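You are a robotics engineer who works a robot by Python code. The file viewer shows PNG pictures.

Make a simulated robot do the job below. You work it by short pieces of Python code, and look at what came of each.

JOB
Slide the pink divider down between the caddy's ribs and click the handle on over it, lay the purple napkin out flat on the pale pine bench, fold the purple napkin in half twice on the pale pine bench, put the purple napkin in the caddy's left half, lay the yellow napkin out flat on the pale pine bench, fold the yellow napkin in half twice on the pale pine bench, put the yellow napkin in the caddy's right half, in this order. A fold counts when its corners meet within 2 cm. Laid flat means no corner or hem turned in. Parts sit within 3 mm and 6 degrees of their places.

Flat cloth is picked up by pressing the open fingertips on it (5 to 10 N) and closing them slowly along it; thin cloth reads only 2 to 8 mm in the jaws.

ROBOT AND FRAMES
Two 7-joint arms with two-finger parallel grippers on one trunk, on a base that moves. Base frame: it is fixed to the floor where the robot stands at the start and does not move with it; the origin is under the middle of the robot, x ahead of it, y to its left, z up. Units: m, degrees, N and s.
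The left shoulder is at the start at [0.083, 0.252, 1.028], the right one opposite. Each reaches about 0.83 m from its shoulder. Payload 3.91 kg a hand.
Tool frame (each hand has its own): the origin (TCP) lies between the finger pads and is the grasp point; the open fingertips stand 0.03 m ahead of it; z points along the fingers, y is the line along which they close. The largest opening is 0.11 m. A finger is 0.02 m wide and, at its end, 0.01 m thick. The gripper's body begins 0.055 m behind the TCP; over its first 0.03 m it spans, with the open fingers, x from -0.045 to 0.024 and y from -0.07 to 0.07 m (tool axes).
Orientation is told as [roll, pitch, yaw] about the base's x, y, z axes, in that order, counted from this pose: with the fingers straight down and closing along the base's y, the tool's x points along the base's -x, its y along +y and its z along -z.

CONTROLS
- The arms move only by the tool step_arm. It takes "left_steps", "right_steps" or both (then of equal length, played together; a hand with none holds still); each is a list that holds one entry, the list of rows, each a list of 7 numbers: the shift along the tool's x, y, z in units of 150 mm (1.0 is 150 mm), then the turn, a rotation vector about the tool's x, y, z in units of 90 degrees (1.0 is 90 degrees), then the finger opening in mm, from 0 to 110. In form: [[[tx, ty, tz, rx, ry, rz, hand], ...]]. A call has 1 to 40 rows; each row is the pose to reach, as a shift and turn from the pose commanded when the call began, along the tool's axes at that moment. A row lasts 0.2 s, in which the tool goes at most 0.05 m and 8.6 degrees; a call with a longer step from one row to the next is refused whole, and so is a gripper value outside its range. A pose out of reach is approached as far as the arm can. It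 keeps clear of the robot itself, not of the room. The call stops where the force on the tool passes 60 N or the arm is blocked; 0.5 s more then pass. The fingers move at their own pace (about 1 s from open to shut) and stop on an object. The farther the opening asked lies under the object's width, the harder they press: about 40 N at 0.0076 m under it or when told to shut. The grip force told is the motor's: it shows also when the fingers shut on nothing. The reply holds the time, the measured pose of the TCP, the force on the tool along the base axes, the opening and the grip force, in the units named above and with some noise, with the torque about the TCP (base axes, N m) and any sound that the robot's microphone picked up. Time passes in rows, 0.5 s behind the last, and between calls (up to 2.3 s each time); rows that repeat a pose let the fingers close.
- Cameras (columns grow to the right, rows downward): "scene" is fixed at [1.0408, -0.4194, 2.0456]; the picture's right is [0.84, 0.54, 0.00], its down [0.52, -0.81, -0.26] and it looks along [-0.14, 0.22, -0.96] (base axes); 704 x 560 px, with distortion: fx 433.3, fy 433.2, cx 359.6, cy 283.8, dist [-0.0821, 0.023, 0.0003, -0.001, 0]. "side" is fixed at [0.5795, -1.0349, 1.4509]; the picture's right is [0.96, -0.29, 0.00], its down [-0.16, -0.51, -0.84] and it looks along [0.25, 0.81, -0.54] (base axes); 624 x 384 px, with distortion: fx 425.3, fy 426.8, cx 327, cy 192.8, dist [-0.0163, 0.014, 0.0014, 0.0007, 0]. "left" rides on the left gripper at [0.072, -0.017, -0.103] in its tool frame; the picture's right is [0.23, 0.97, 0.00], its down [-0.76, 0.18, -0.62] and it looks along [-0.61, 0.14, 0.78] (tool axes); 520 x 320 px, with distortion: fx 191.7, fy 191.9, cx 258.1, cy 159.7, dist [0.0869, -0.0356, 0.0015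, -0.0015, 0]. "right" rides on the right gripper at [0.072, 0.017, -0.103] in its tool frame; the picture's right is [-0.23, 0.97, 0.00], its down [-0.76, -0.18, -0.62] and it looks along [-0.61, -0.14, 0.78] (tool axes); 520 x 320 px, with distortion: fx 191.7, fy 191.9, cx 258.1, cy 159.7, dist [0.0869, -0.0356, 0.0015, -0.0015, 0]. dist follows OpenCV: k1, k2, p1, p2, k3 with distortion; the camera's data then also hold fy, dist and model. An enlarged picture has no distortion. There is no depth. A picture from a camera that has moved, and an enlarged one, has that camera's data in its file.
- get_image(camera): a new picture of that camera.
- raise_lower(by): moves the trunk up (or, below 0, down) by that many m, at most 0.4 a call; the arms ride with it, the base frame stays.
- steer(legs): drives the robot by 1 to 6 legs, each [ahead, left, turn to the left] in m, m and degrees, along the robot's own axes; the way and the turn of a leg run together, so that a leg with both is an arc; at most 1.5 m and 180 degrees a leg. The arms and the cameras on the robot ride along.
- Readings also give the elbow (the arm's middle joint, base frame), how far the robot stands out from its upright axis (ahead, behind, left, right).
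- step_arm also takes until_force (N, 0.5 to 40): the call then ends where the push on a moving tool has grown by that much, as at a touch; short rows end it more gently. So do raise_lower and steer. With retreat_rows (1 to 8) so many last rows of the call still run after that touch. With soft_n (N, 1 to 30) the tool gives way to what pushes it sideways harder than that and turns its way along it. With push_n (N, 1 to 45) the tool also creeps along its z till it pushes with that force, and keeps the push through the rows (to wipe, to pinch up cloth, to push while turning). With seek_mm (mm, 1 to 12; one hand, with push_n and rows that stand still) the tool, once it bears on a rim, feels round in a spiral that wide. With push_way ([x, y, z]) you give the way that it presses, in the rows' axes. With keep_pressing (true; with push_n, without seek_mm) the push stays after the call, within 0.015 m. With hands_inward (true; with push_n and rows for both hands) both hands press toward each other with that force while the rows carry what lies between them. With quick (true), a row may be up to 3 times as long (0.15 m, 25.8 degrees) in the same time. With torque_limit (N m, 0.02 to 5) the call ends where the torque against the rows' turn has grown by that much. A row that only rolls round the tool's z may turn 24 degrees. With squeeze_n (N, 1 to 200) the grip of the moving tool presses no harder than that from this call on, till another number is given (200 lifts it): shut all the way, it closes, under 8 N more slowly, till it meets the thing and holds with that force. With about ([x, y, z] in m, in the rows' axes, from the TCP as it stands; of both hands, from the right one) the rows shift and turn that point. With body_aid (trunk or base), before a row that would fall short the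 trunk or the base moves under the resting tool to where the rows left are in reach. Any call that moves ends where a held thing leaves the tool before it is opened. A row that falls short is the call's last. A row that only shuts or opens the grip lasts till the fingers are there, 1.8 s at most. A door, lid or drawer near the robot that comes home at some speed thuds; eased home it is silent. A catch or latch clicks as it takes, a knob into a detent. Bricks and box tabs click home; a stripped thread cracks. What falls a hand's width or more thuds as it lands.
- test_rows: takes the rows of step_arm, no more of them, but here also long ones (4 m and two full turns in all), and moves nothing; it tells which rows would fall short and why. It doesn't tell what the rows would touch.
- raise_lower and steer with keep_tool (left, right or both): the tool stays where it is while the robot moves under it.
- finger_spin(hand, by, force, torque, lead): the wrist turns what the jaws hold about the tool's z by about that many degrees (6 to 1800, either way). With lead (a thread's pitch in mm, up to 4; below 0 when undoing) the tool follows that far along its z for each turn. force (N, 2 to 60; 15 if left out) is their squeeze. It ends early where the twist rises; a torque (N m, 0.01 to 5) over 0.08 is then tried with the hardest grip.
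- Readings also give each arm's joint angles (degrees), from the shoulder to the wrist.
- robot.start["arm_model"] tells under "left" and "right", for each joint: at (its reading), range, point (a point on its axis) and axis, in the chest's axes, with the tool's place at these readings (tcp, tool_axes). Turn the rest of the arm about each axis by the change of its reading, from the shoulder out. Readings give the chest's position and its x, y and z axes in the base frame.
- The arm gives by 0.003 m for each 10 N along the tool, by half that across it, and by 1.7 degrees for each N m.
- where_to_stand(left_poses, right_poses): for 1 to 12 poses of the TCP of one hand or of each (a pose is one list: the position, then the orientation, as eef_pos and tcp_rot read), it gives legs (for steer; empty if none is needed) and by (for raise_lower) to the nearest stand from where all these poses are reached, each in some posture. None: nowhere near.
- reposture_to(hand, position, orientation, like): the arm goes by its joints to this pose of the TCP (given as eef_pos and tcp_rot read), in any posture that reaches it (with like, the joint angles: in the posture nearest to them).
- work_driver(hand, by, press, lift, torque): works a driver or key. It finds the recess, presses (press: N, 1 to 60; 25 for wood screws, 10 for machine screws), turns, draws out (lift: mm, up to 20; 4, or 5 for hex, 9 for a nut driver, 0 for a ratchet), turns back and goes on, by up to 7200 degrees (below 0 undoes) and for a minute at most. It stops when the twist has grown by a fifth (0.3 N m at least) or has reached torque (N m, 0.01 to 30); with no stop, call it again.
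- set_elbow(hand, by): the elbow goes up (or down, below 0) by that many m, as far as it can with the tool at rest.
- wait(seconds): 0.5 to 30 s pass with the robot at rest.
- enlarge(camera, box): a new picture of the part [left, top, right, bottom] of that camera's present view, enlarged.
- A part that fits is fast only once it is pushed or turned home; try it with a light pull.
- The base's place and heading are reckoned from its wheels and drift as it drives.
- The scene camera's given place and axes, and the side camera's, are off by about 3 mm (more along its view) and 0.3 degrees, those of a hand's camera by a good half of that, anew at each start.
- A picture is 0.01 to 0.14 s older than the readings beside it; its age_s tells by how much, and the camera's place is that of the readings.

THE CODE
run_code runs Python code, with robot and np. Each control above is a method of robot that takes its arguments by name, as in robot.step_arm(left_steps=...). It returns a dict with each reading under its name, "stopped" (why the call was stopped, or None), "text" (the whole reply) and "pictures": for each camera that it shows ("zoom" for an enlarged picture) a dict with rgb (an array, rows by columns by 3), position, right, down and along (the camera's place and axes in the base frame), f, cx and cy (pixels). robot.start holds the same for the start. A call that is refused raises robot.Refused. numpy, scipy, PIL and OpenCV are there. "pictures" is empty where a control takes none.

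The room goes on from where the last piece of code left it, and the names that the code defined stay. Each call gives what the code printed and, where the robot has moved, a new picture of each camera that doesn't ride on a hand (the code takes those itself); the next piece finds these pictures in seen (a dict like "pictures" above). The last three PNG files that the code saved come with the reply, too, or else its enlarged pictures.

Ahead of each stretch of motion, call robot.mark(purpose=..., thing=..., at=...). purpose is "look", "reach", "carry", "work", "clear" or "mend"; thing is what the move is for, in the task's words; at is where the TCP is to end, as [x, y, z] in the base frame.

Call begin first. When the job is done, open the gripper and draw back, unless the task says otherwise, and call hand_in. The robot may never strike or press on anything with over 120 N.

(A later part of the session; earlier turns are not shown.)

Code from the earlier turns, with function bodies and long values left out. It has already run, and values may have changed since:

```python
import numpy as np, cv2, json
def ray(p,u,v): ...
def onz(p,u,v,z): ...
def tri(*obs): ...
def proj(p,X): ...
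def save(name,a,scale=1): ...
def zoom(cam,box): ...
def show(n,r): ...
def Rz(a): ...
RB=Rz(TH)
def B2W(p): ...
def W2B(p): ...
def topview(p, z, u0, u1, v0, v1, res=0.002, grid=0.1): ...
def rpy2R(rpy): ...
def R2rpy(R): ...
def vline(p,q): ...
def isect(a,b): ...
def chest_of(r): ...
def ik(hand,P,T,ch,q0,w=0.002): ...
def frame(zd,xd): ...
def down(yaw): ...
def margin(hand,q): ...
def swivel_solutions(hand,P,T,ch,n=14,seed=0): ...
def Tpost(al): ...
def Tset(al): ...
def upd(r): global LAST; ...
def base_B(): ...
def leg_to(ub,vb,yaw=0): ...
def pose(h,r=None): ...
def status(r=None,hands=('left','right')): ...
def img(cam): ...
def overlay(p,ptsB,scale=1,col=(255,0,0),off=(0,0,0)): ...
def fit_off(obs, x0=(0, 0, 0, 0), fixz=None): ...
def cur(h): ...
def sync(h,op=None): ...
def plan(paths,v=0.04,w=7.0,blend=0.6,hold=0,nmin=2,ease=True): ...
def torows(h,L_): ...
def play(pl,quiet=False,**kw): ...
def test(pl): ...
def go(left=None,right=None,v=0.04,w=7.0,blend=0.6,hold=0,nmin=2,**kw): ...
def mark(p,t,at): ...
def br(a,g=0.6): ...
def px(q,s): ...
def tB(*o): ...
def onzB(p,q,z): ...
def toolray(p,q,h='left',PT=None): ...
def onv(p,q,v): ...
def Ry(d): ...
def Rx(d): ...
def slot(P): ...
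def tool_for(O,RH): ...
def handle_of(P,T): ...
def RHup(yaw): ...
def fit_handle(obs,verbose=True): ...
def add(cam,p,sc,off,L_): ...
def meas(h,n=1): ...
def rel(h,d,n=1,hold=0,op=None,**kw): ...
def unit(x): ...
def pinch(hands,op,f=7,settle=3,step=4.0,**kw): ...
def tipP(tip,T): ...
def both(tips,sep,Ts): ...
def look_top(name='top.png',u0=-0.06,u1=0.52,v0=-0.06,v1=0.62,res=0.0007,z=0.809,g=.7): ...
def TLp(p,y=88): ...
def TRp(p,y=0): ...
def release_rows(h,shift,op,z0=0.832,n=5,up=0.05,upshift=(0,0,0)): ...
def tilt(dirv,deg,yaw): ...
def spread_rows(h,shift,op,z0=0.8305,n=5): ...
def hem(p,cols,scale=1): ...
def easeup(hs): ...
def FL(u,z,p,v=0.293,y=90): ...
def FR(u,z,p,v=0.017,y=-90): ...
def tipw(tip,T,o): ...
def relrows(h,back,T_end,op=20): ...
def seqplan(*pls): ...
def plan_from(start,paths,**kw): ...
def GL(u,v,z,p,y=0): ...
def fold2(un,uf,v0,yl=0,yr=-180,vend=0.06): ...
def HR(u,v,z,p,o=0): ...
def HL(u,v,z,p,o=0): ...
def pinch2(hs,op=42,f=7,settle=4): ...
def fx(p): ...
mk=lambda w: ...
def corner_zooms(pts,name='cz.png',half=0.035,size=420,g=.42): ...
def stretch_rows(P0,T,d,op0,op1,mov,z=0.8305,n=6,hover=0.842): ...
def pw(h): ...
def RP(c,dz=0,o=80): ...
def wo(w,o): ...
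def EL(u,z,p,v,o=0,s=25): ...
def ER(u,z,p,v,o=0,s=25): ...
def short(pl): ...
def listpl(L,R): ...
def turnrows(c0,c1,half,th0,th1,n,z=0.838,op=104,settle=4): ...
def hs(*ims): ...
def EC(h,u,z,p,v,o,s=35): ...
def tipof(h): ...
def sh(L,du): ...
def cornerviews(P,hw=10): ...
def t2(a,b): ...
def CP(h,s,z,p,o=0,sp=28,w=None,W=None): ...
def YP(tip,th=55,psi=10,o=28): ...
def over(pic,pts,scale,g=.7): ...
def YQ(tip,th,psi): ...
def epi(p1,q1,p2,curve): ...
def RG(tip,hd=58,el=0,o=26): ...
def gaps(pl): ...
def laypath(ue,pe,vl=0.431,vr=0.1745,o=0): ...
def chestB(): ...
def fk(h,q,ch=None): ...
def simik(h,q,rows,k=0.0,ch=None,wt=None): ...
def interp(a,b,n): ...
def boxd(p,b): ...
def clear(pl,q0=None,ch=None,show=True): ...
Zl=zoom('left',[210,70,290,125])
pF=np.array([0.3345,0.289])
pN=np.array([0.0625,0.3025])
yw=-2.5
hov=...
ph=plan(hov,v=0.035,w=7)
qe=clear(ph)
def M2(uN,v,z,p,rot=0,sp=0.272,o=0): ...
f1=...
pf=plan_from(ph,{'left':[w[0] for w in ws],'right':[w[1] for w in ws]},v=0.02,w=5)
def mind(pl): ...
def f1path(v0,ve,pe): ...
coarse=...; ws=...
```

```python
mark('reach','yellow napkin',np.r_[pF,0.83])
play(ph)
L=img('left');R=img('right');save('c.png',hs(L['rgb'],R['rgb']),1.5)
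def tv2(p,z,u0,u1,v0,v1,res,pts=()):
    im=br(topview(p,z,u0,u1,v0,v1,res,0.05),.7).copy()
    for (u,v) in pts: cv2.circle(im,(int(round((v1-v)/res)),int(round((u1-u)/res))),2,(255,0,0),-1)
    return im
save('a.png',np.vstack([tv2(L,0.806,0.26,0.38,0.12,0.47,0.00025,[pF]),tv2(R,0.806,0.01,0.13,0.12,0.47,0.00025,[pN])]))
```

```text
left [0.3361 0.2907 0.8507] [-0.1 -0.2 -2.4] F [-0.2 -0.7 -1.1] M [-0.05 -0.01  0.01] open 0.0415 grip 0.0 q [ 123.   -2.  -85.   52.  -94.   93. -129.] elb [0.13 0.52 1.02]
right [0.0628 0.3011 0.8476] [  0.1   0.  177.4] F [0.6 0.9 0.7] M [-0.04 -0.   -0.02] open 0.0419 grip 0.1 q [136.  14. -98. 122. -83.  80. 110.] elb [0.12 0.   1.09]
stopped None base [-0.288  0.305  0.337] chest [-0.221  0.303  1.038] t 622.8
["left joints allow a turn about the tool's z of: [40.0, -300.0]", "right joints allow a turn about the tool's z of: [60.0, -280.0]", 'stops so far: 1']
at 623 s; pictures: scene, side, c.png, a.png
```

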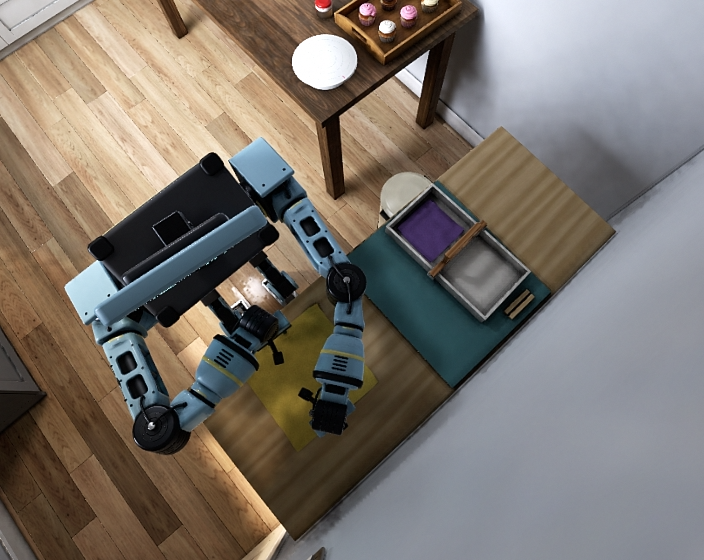

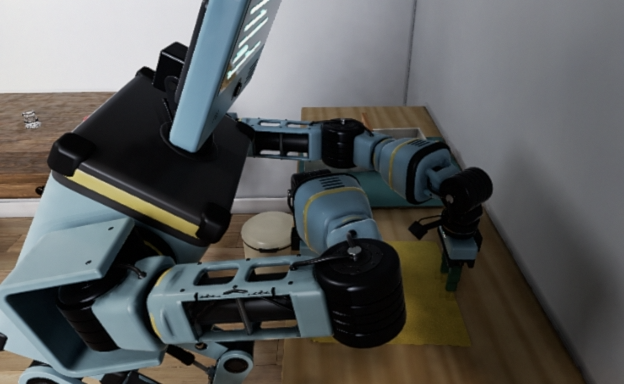

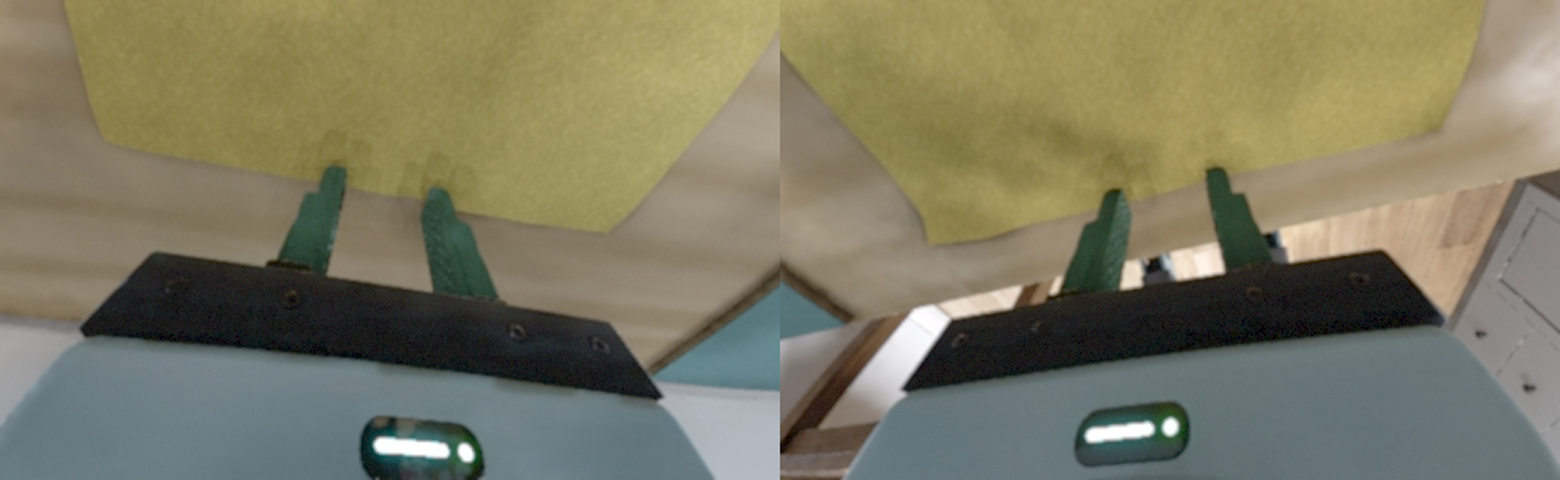

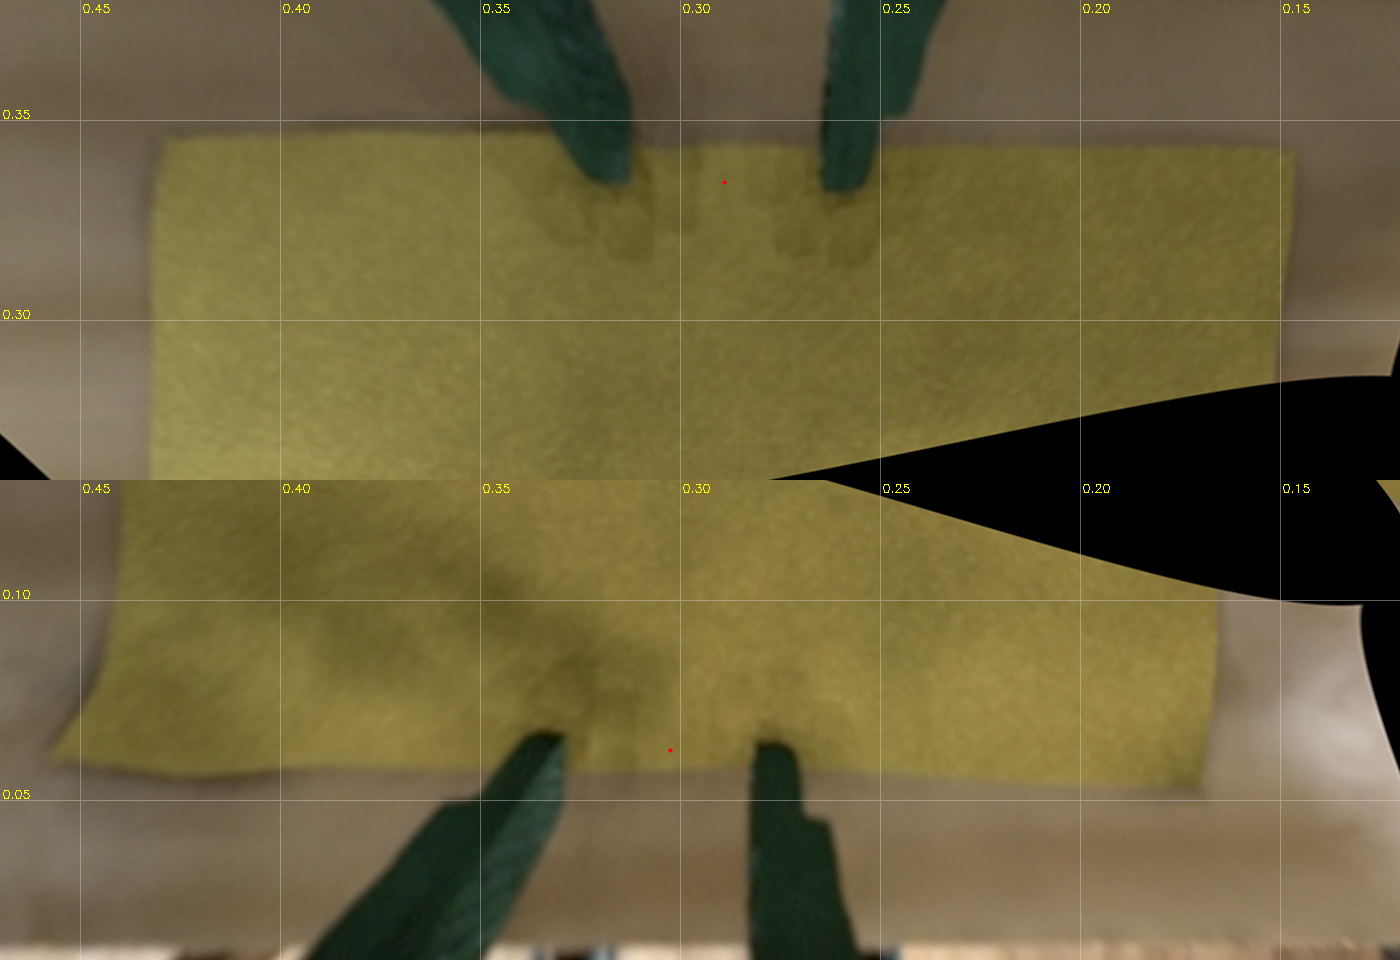

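```python
Zs,Zd=cornerviews([0.052,0.45,0.812],hw=12)
Zr=zoom('right',[70,120,150,175]);save('c.png',br(Zr['rgb'],.6),1.5)
```

```text
at 623 s; pictures: a.png, b.png, c.png
```

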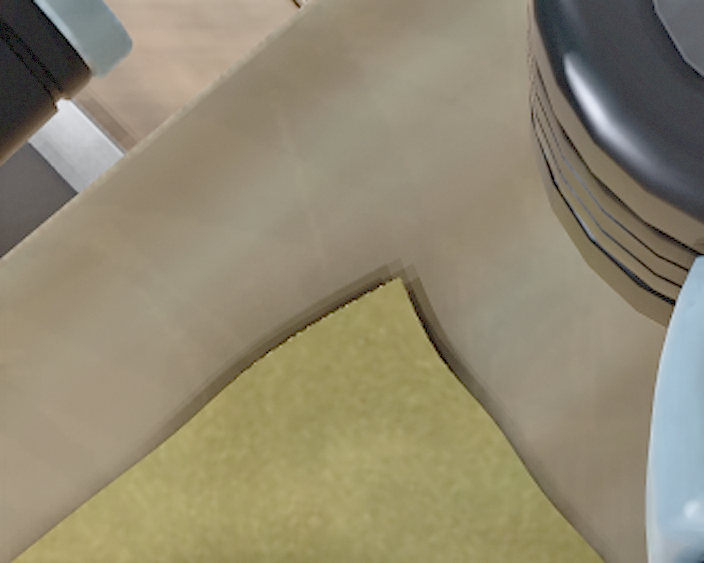

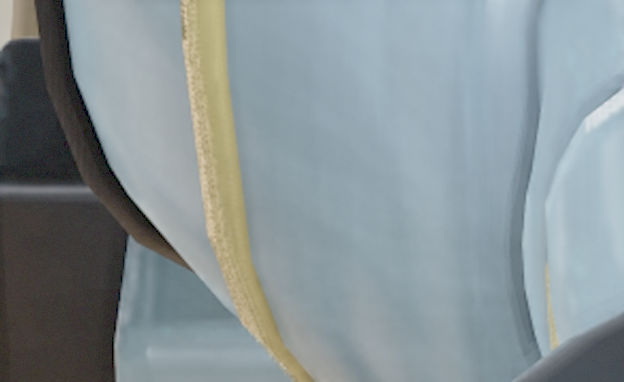

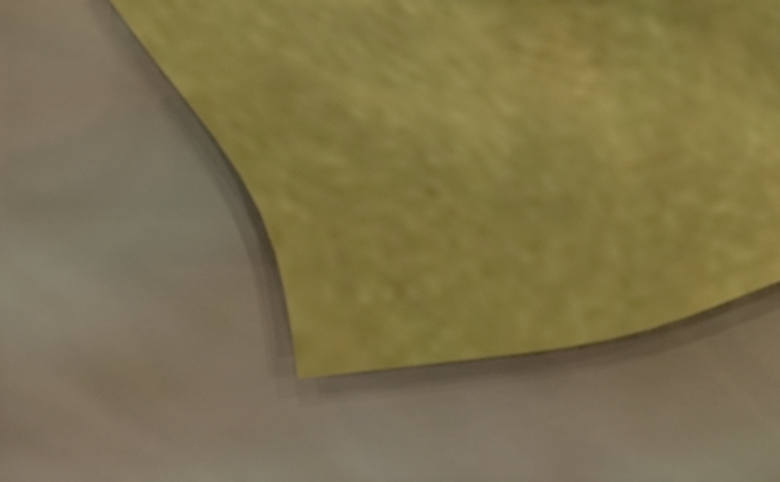

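```python
Zs2=dict(Zs);Zs2['position']=np.array(Zs['position'])+RB@np.array([0.0075,-0.0055,0])
print(tB((Zs2,402,277),(Zr,*px((299,377),1.5))))
print(tB((Zl,*px((361,314),1.4)),(Zr,*px((299,377),1.5))))
print(tB((Zl,*px((361,314),1.4)),(Zs2,402,277)))
```

```text
(array([0.0633, 0.4515, 0.8112]), [0.3, 0.3])
(array([0.0623, 0.4541, 0.8092]), [0.3, 0.3])
(array([0.0637, 0.4516, 0.8146]), [0.7, 0.7])
at 623 s; pictures: none, as the robot has not moved
```

```python
pF=np.array([0.3345,0.2893]);pN=np.array([0.0655,0.3038])
mark('work','yellow napkin',np.r_[pF,0.836])
go(left=[(np.r_[pF,0.838],down(yw),42)],right=[(np.r_[pN,0.840],down(180+yw),42)],v=0.01,quiet=True)
pinch2(['left','right'],op=42,f=7)
L=img('left');R=img('right')
save('c.png',hs(zoom('left',[170,50,350,165])['rgb'],zoom('right',[170,50,350,165])['rgb']),1.5)
save('a.png',hs(L['rgb'],R['rgb']),1.5)
```

```text
left [0.3371 0.29   0.8333] [-0.2  0.  -2.5] F [-0.1 -0.  -0.3] M [-0.03 -0.02 -0.02] open 0.0018 grip 40.3 q [ 122.   -2.  -86.   51.  -94.   92. -130.] elb [0.13 0.52 1.01]
right [0.065  0.3016 0.8357] [  0.    0.1 177.7] F [-0.1  0.3 -0.4] M [ 0.05 -0.01  0.  ] open 0.0022 grip 40.4 q [ 135.   13. -100.  121.  -85.   79.  109.] elb [0.13 0.   1.08]
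stopped None base [-0.288  0.305  0.337] chest [-0.221  0.303  1.038] t 633.0
["left joints allow a turn about the tool's z of: [40.0, -300.0]", "right joints allow a turn about the tool's z of: [60.0, -280.0]", 'stops so far: 1']
at 633 s; pictures: scene, side, c.png, a.png
```

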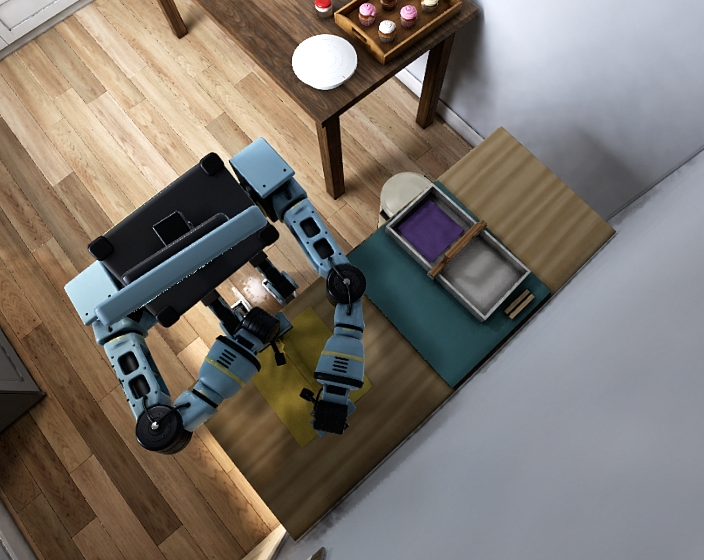

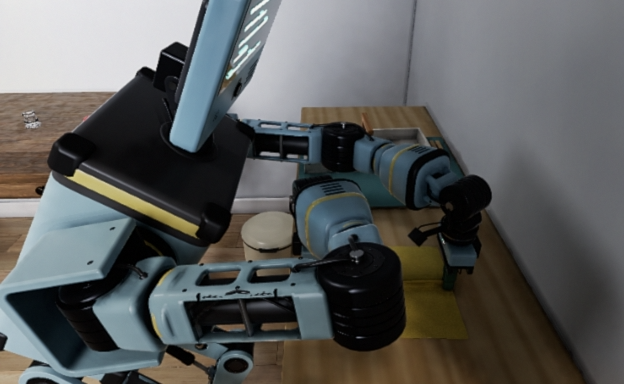

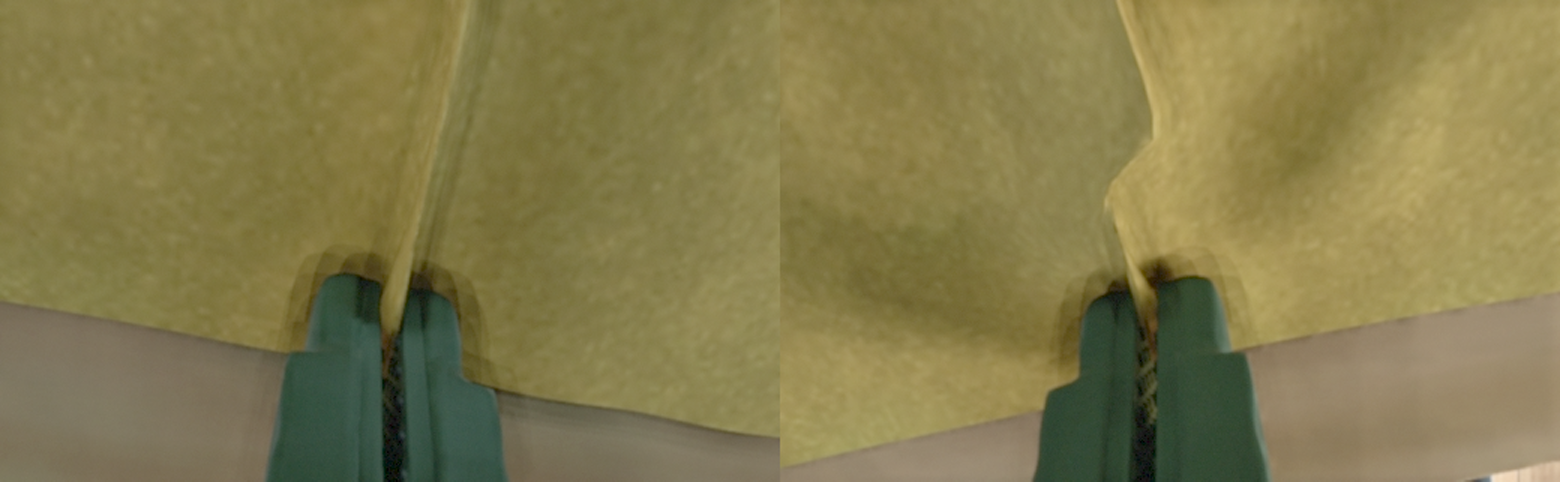

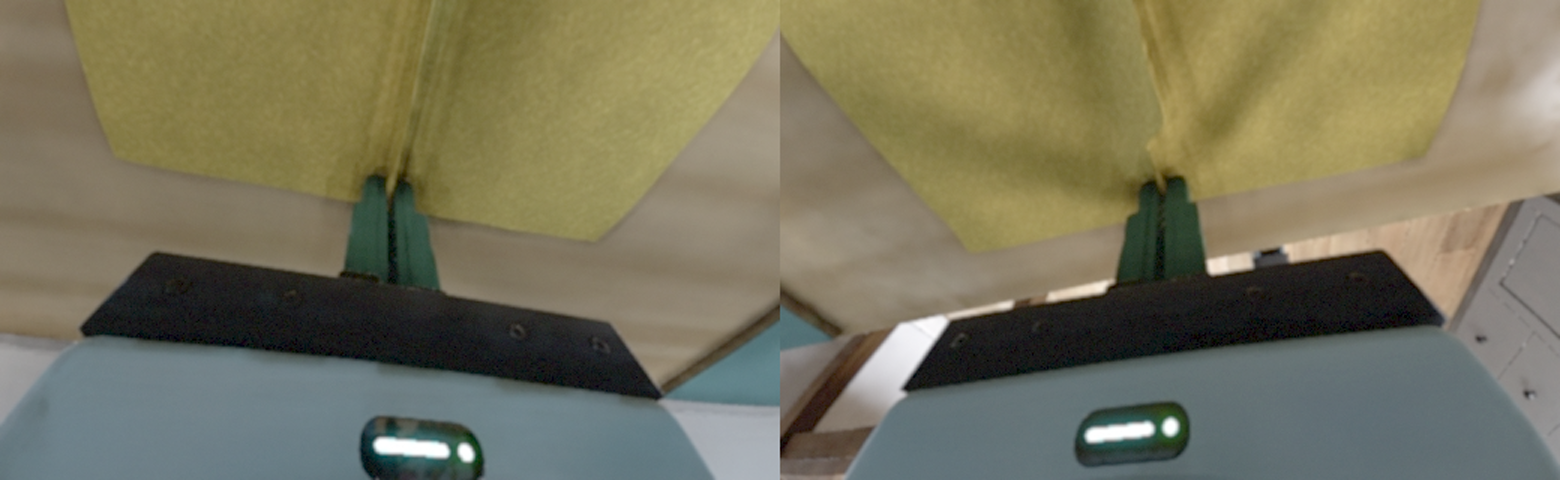

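```python
for n,p,qs in (('far',L,[(116,157),(597,241)]),('near',R,[(968-780,252),(1425-780,157)])):
    print(n,[np.round(onzB(p,px(q,1.5),0.804),4) for q in qs])
spc=0.272
path=[(0.0650,0.292,0.885,0,-2.4),(0.052,0.258,0.953,4,-2),(0.014,0.193,0.966,12,-0.5),(-0.010,0.168,0.958,17,0)]
ws=[M2(*a,sp=spc) for a in path]
pl=plan({'left':[w[0] for w in ws],'right':[w[1] for w in ws]},v=0.018,w=5,hold=1)
print(short(pl));clear(pl)
mark('work','yellow napkin',ws[-1][0][0])
play(pl)
L=img('left');R=img('right');save('a.png',hs(L['rgb'],R['rgb']),1.5)
sd=img('side');c=proj(sd,[B2W([0.125,0.168,0.89])])[0];Zd=zoom('side',[c[0]-100,c[1]-60,c[0]+100,c[1]+60]);save('b.png',br(Zd['rgb'],.5),2)
```

```text
far [array([0.3431, 0.1623, 0.804 ]), array([0.3451, 0.4122, 0.804 ])]
near [array([0.0558, 0.4267, 0.804 ]), array([0.0494, 0.1814, 0.804 ])]
OK
left min clear 0.113 ('wall', 3) end q [ 131.   -7.  -73.   59.  -86.   92. -112.] elb [0.12 0.49 1.08] maxerr 0.0000
right min clear 0.170 ('bench', 0) end q [154.  26. -84. 135. -52. 100. 109.] elb [ 0.07 -0.07  1.18] maxerr 0.0000
left [0.263  0.1771 0.9829] [-17.3   0.1  -0.1] F [ 0.4 -0.7 -0.4] M [ 0.01 -0.05  0.  ] open 0.0018 grip 39.9 q [ 131.   -6.  -73.   60.  -85.   92. -112.] elb [0.12 0.49 1.08]
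right [-0.0086  0.1782  0.9861] [ 16.6  -0.3 179.5] F [0.2 0.2 0.2] M [ 0.05  0.   -0.01] open 0.0022 grip 39.4 q [154.  26. -84. 135. -52. 100. 110.] elb [ 0.07 -0.07  1.18]
stopped None base [-0.288  0.305  0.337] chest [-0.22   0.303  1.035] t 636.9
["left joints allow a turn about the tool's z of: [60.0, -280.0]", "right joints allow a turn about the tool's z of: [0.0, 0.0]", 'stops so far: 1']
at 638 s; pictures: scene, side, a.png, b.png
```

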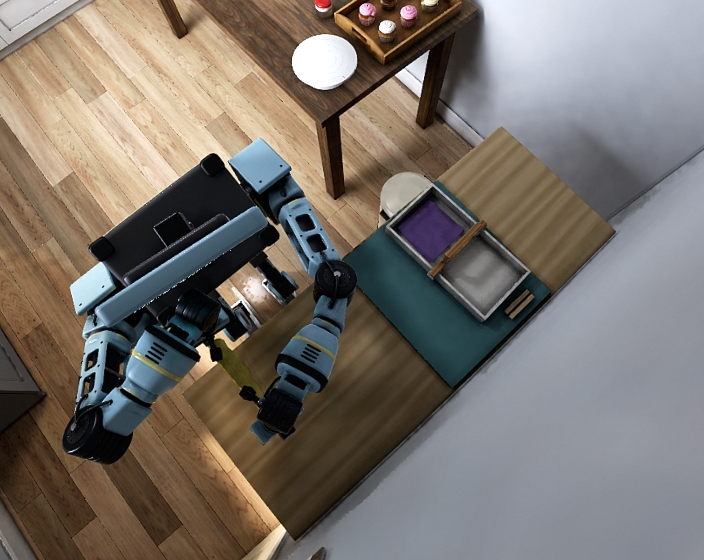

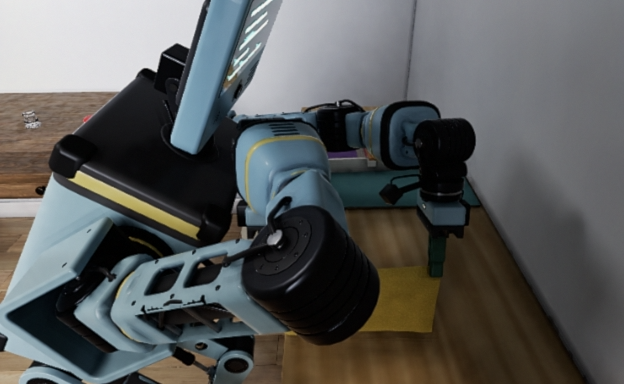

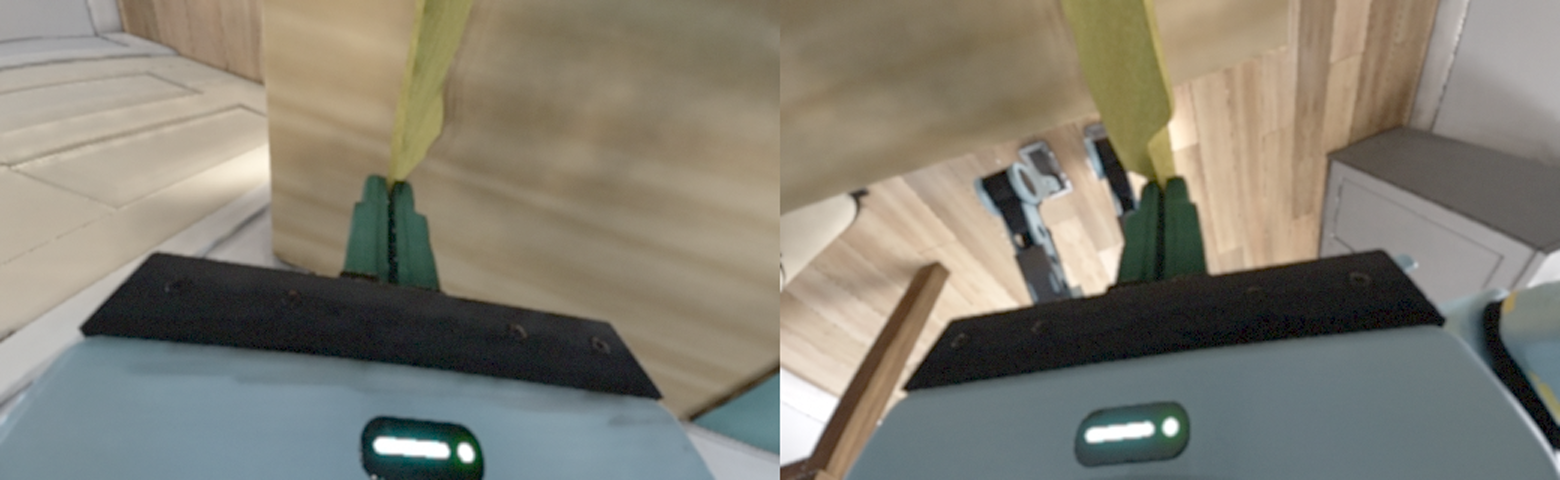

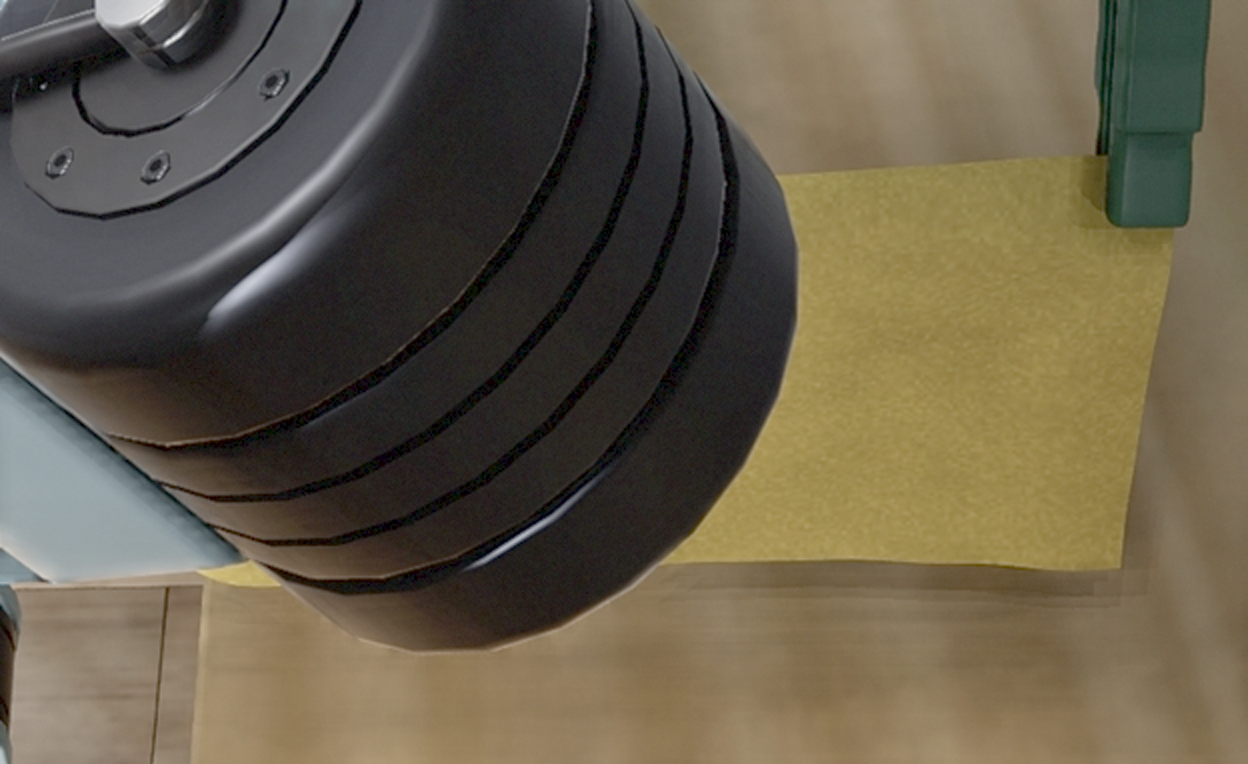

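```python
def onv(p,q,v):
    o,d=ray(p,*q);o=W2B(o);d=RB.T@d;return o+d*(v-o[1])/d[1]
for q in ((200,570),(1120,568),(1172,230)): print(np.round(onv(Zd,px(q,2),0.172),4))
print(onzB(Zd,px((197,700),2),0.801))
Zs=zoom('scene',[195,325,295,425]);save('a.png',br(Zs['rgb'],.5),1.6)
save('c.png',hs(zoom('left',[200,0,360,140])['rgb'],zoom('right',[160,0,320,140])['rgb']),1.5)
```

```text
[0.0008 0.172  0.8116]
[0.2757 0.172  0.8059]
[0.2716 0.172  0.9435]
[0.0018 0.1348 0.801 ]
at 638 s; pictures: a.png, c.png
```

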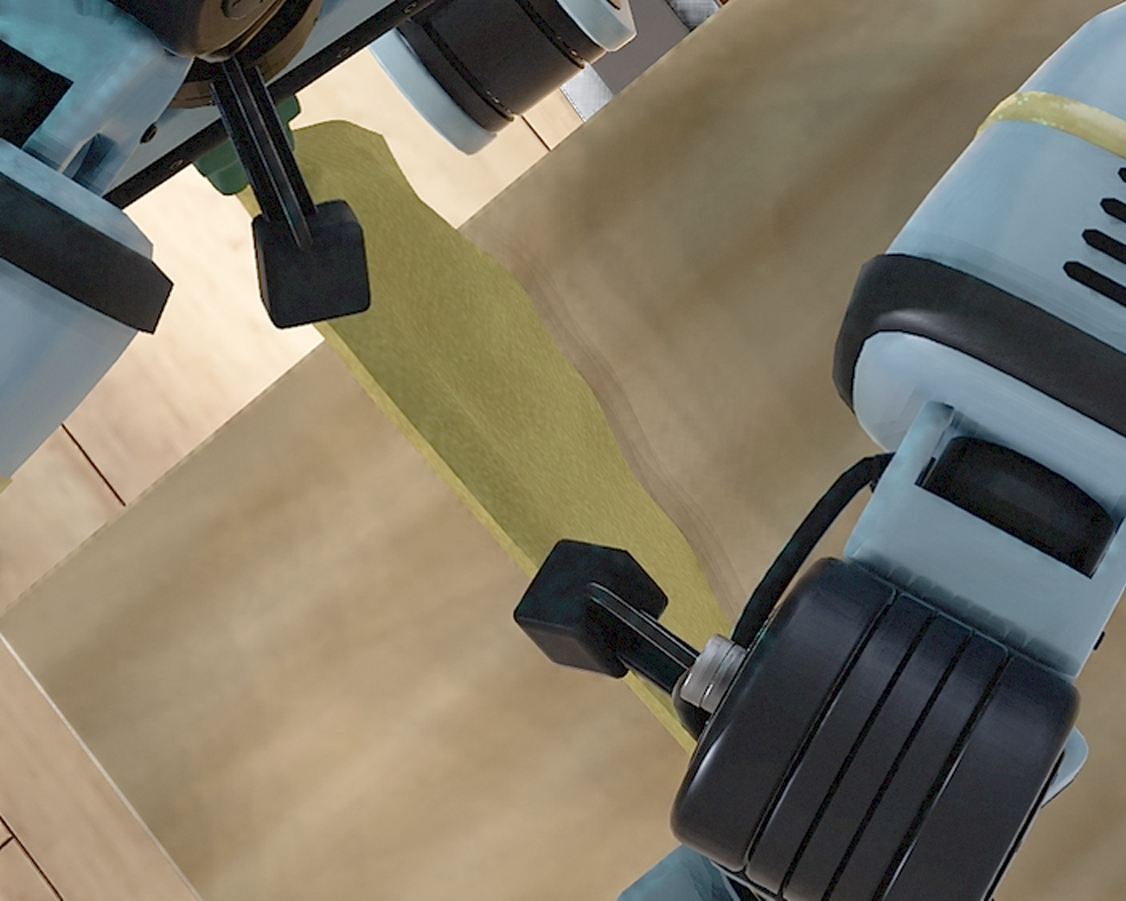

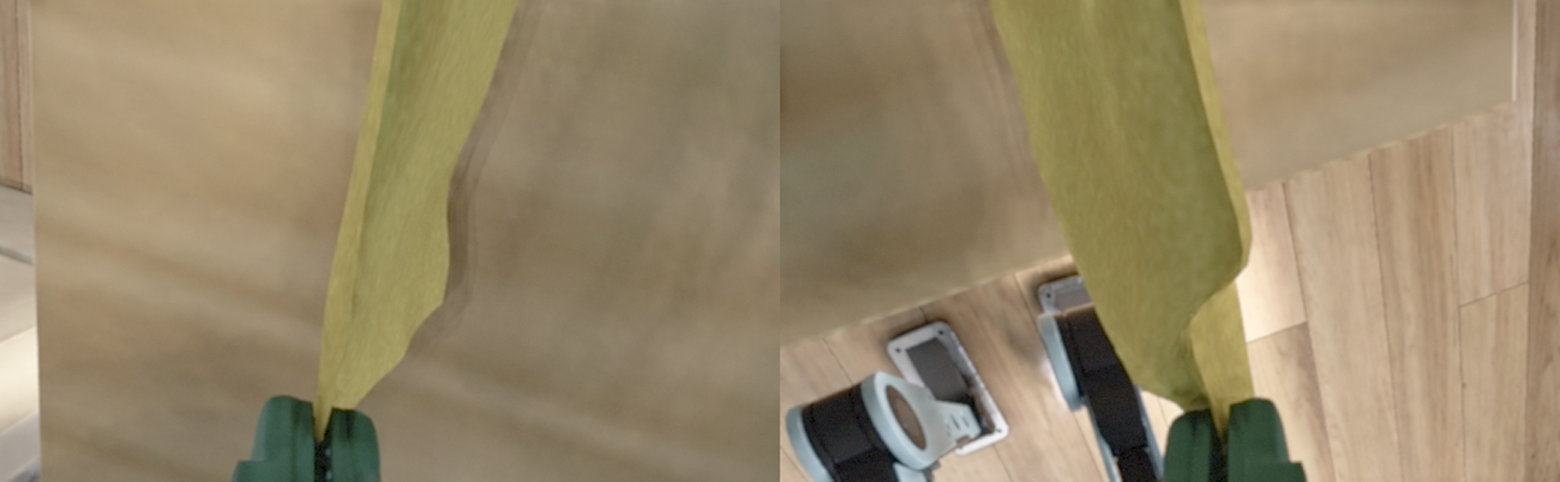

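```python
ve,pe=0.34,24
path=[(-0.010,0.196,0.925,19,0),(-0.010,ve-0.062,0.845,pe-2,0),(-0.010,ve-0.024,0.820,pe,0),(-0.010,ve,0.813,pe,0)]
ws=[M2(*a,sp=spc) for a in path]
pl=plan({'left':[w[0] for w in ws],'right':[w[1] for w in ws]},v=0.016,w=5)
s_=short(pl);print(s_);clear(pl)
if s_=='OK':
    mark('work','yellow napkin',ws[-1][0][0])
    play(pl)
    L=img('left');R=img('right');save('a.png',hs(L['rgb'],R['rgb']),1.5)
    look_top(name='b.png',u0=-0.07,u1=0.33,v0=0.10,v1=0.45,res=0.0005)
```

```text
right hand: row 1, 2, 16 (row 1: the arm would meet the robot's body; short by 0.004 m and 0.0 degrees
left min clear 0.091 ('caddy', 16) end q [ 112.   28.  -74.   93.  -90.   79. -117.] elb [0.1  0.69 0.96] maxerr 0.0000
right min clear 0.156 ('bench', 16) end q [ 141.  -13. -101.  108.  -68.   92.  117.] elb [0.1  0.16 1.11] maxerr 0.0000
at 638 s; pictures: scene, side
```

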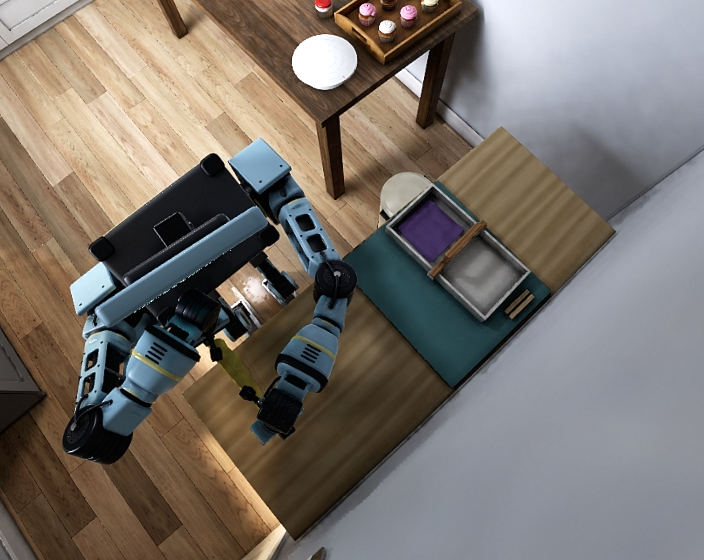

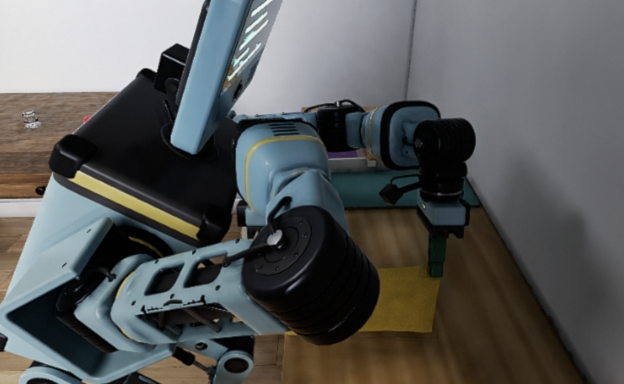

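```python
ve,pe=0.333,22
path=[(-0.004,0.174,0.948,17,0),(-0.006,0.196,0.923,19,0),(-0.010,ve-0.060,0.845,pe-1,0),(-0.010,ve-0.023,0.820,pe,0),(-0.010,ve,0.813,pe,0)]
ws=[M2(*a,sp=spc) for a in path]
pl=plan({'left':[w[0] for w in ws],'right':[w[1] for w in ws]},v=0.016,w=5)
s_=short(pl);print(s_)
if s_=='OK' or ('short by 0.00' in s_ and 'row 1 ' in s_.replace('(',' ')[:22]):
    mark('work','yellow napkin',ws[-1][0][0])
    play(pl)
    L=img('left');R=img('right');save('a.png',hs(L['rgb'],R['rgb']),1.5)
    look_top(name='b.png',u0=-0.07,u1=0.33,v0=0.10,v1=0.45,res=0.0005)
```

```text
OK
left [0.2629 0.3435 0.839 ] [-22.1   0.4  -0.1] F [-0.3 -0.5  0.3] M [0.02 0.01 0.01] open 0.0018 grip 40.0 q [ 112.   26.  -75.   92.  -91.   80. -116.] elb [0.1  0.67 0.97]
right [-0.0084  0.3462  0.8397] [ 21.8  -0.1 179.6] F [-0.8 -0.1  0.1] M [0.06 0.04 0.01] open 0.0022 grip 40.1 q [136. -10. -99. 110. -72.  95. 119.] elb [0.11 0.14 1.09]
stopped None base [-0.288  0.305  0.337] chest [-0.22   0.303  1.038] t 641.8
["left joints allow a turn about the tool's z of: [50.0, -290.0]", "right joints allow a turn about the tool's z of: [0.0, -290.0]", 'stops so far: 1']
at 642 s; pictures: scene, side, a.png, b.png
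```

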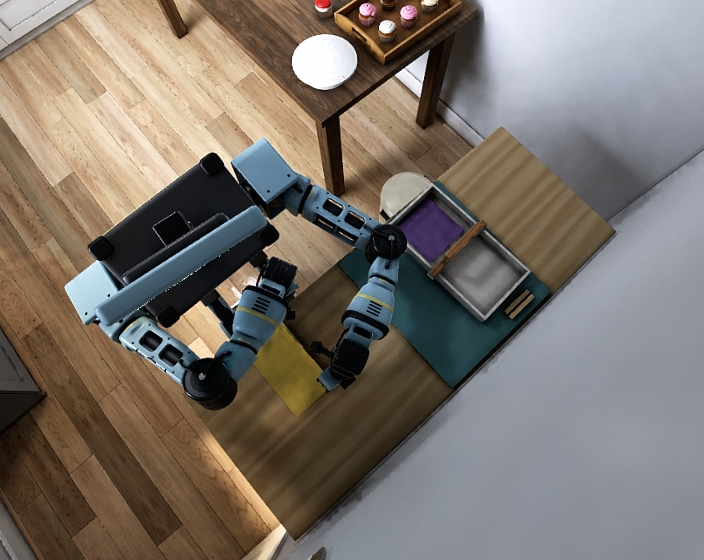

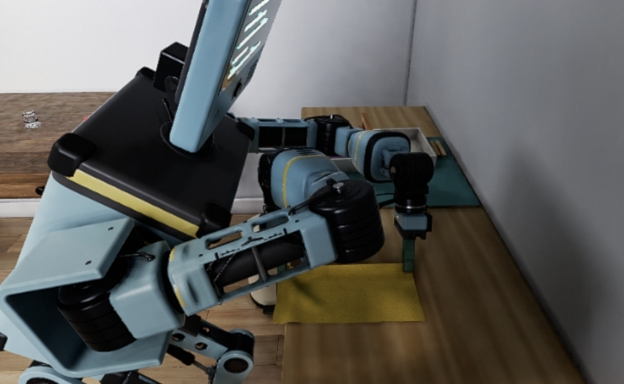

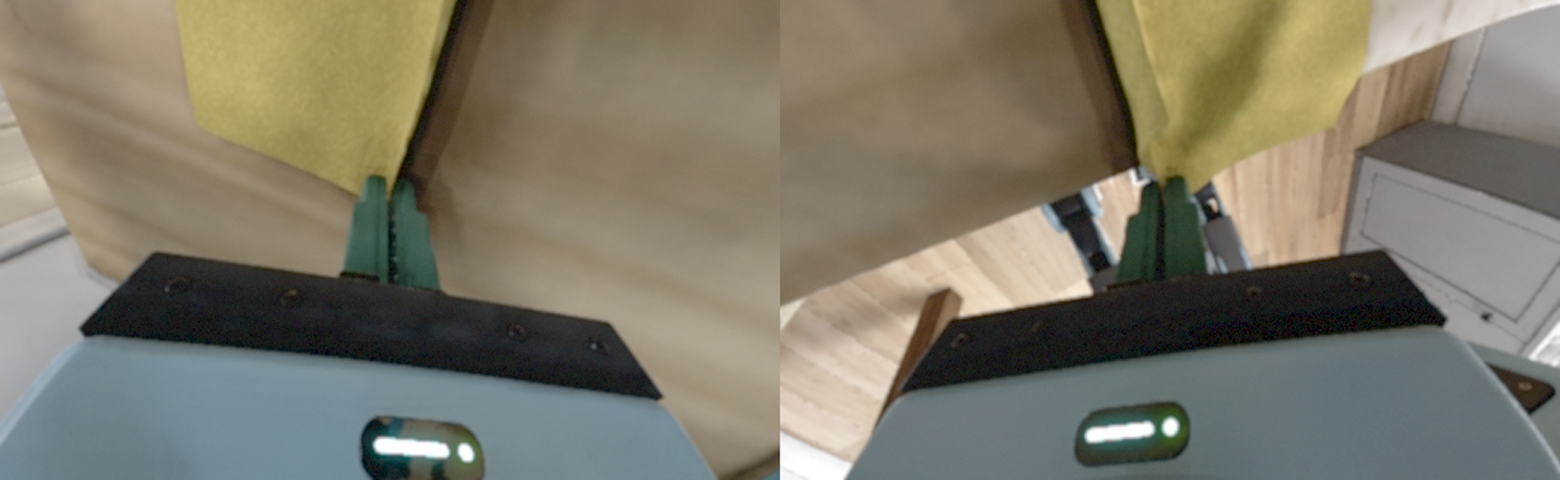

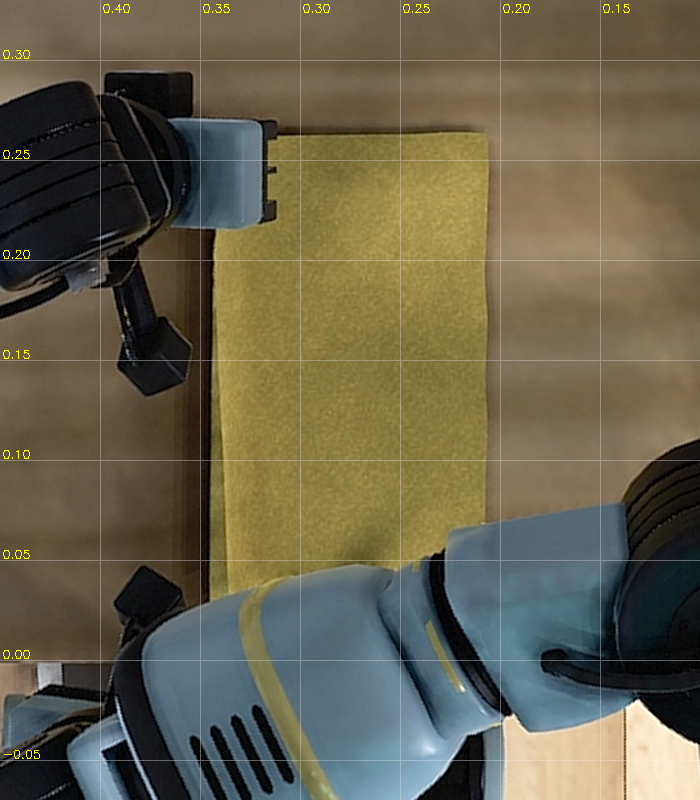

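```python
sd=img('side')
def sz(P,hw=12,sc=1.0):
    c=proj(sd,[B2W(P)])[0];return zoom('side',[c[0]-1.6*hw,c[1]-hw,c[0]+1.6*hw,c[1]+hw])
Z1=sz([-0.01,0.21,0.806]);Z2=sz([0.262,0.21,0.808]);save('a.png',hs(Z1['rgb'],Z2['rgb']),1.2)
Zl=zoom('left',[100,50,190,110]);Zr=zoom('right',[330,35,420,100]);save('b.png',hs(Zl['rgb'],Zr['rgb']),1.4)
save('c.png',hs(zoom('left',[200,50,340,150])['rgb'],zoom('right',[180,50,320,150])['rgb']),1.4)
```

```text
at 642 s; pictures: a.png, b.png, c.png
```

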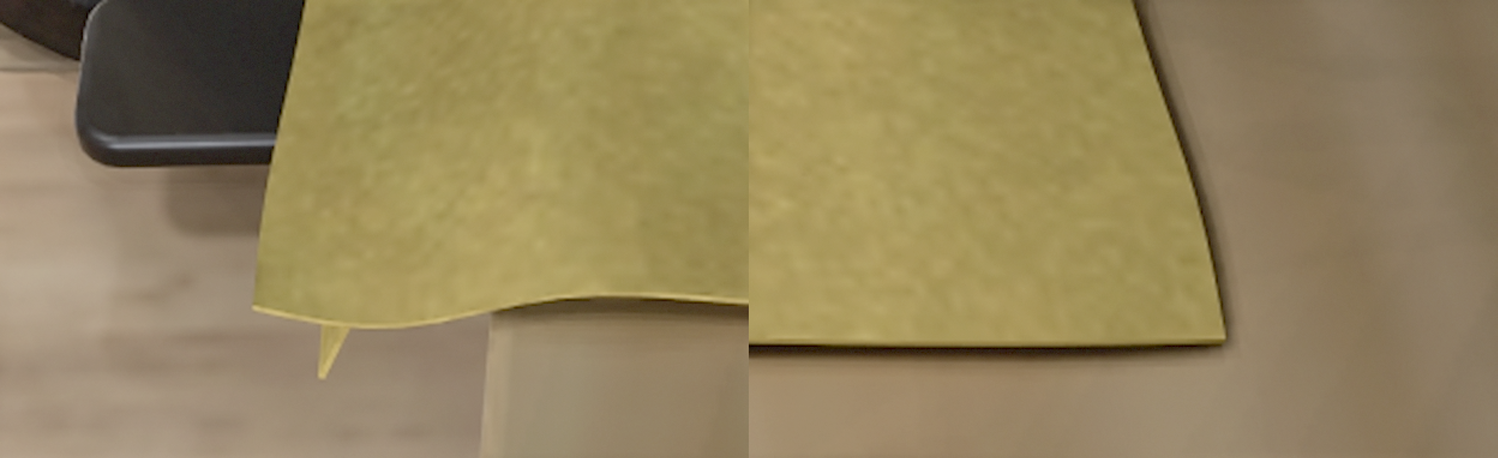

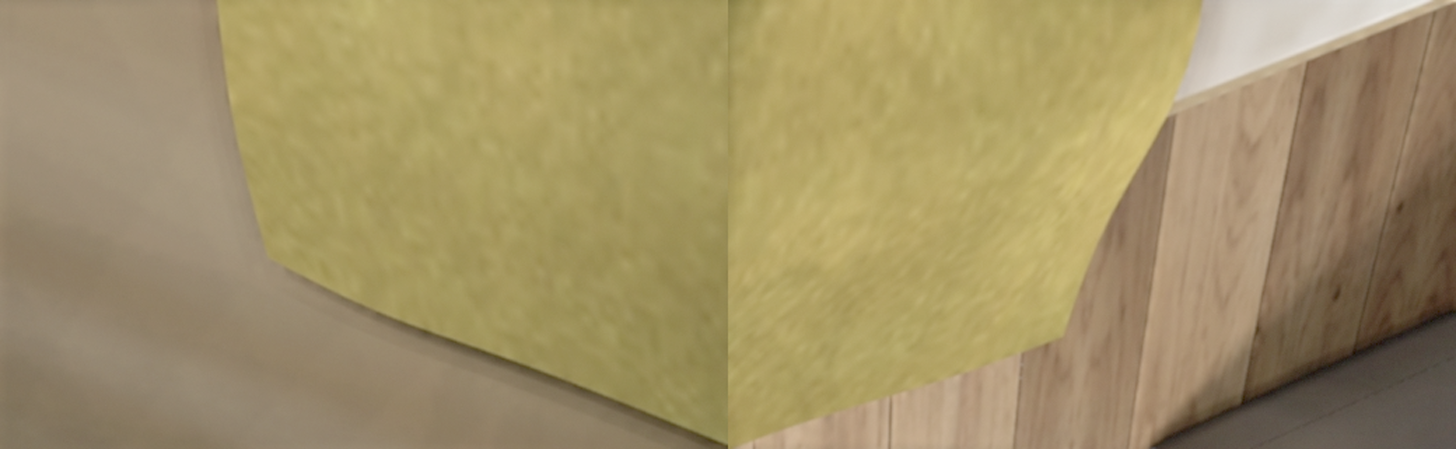

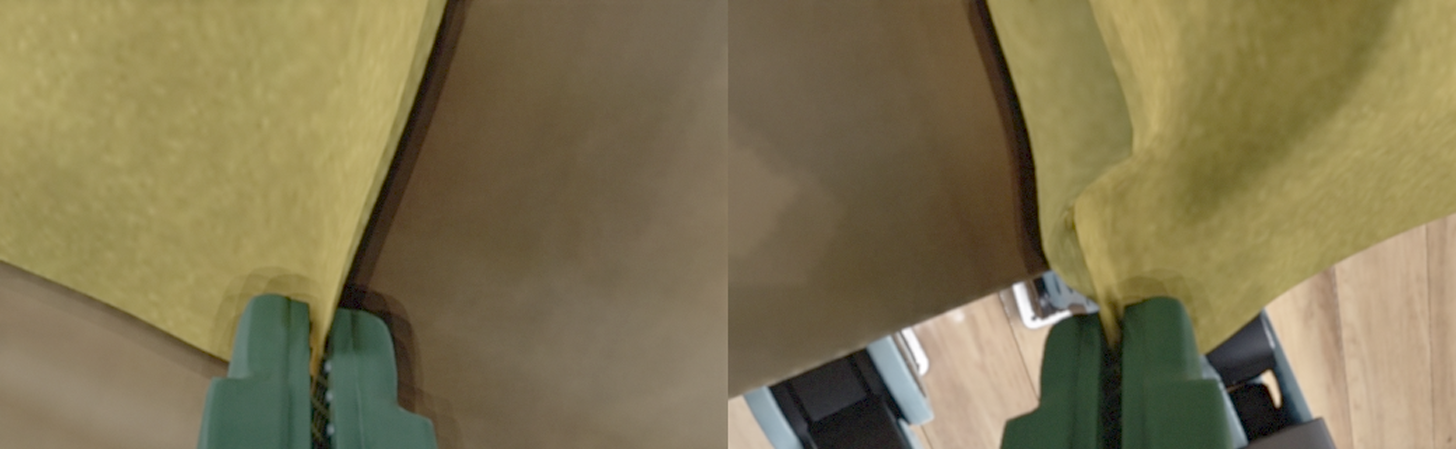

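```python
rl={'left':relrows('left',[0,1,0],None),'right':relrows('right',[0,1,0],None)}
w1=M2(-0.010,ve+0.013,0.835,pe-3,sp=spc,o=20);w2=M2(-0.004,ve+0.006,0.885,8,sp=spc,o=30)
db=np.array([0.212,0.034,0])
vL,vR=0.336,0.204
def shf(w,d): return (w[0]+d,w[1],w[2])
for zt,pp in ((0.89,-40),(0.90,-35),(0.92,-30)):
    eL=shf(EL(-0.015,zt,pp,vL+0.012,64,35),db);eR=shf(ER(-0.015,zt,pp,vR-0.012,64,35),db)
    mL=(np.array([0.245,0.42,0.94]),Rx(-20)@down(45),50);mR=(np.array([0.07,0.235,0.94]),Rx(10)@down(-135),50)
    p2=plan_from(rl,{'left':[w1[0],w2[0],mL,eL],'right':[w1[1],w2[1],mR,eR]},v=[0.012,0.025,0.04,0.04],w=7)
    pl=seqplan(rl,p2);print(zt,pp,len(pl['left']),short(pl));clear(pl);print(mind(pl).min(),mind(pl)[-1])
```

```text
0.89 -40 28 OK
left min clear 0.055 ('caddy', 27) end q [ 104.   52.  -67.  137. -124.   61.  -17.] elb [0.01 0.8  0.96] maxerr 0.0000
right min clear 0.145 ('bench', 27) end q [ 116.   54.  -81.  138. -125.   55.  -10.] elb [ 0.02 -0.2   1.  ] maxerr 0.0000
0.114 0.19
0.9 -35 28 OK
left min clear 0.068 ('caddy', 27) end q [ 108.   51.  -67.  135. -116.   63.  -17.] elb [0.02 0.8  0.97] maxerr 0.0000
right min clear 0.158 ('bench', 27) end q [ 117.   53.  -77.  135. -115.   57.  -13.] elb [ 0.02 -0.2   1.01] maxerr 0.0000
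0.114 0.19
0.92 -30 27 OK
left min clear 0.085 ('caddy', 26) end q [ 112.   50.  -66.  131. -106.   65.  -18.] elb [0.03 0.79 0.99] maxerr 0.0000
right min clear 0.159 ('bench', 0) end q [ 118.   52.  -73.  132. -105.   62.  -16.] elb [ 0.03 -0.19  1.01] maxerr 0.0000
0.114 0.19
at 642 s; pictures: scene, side
```

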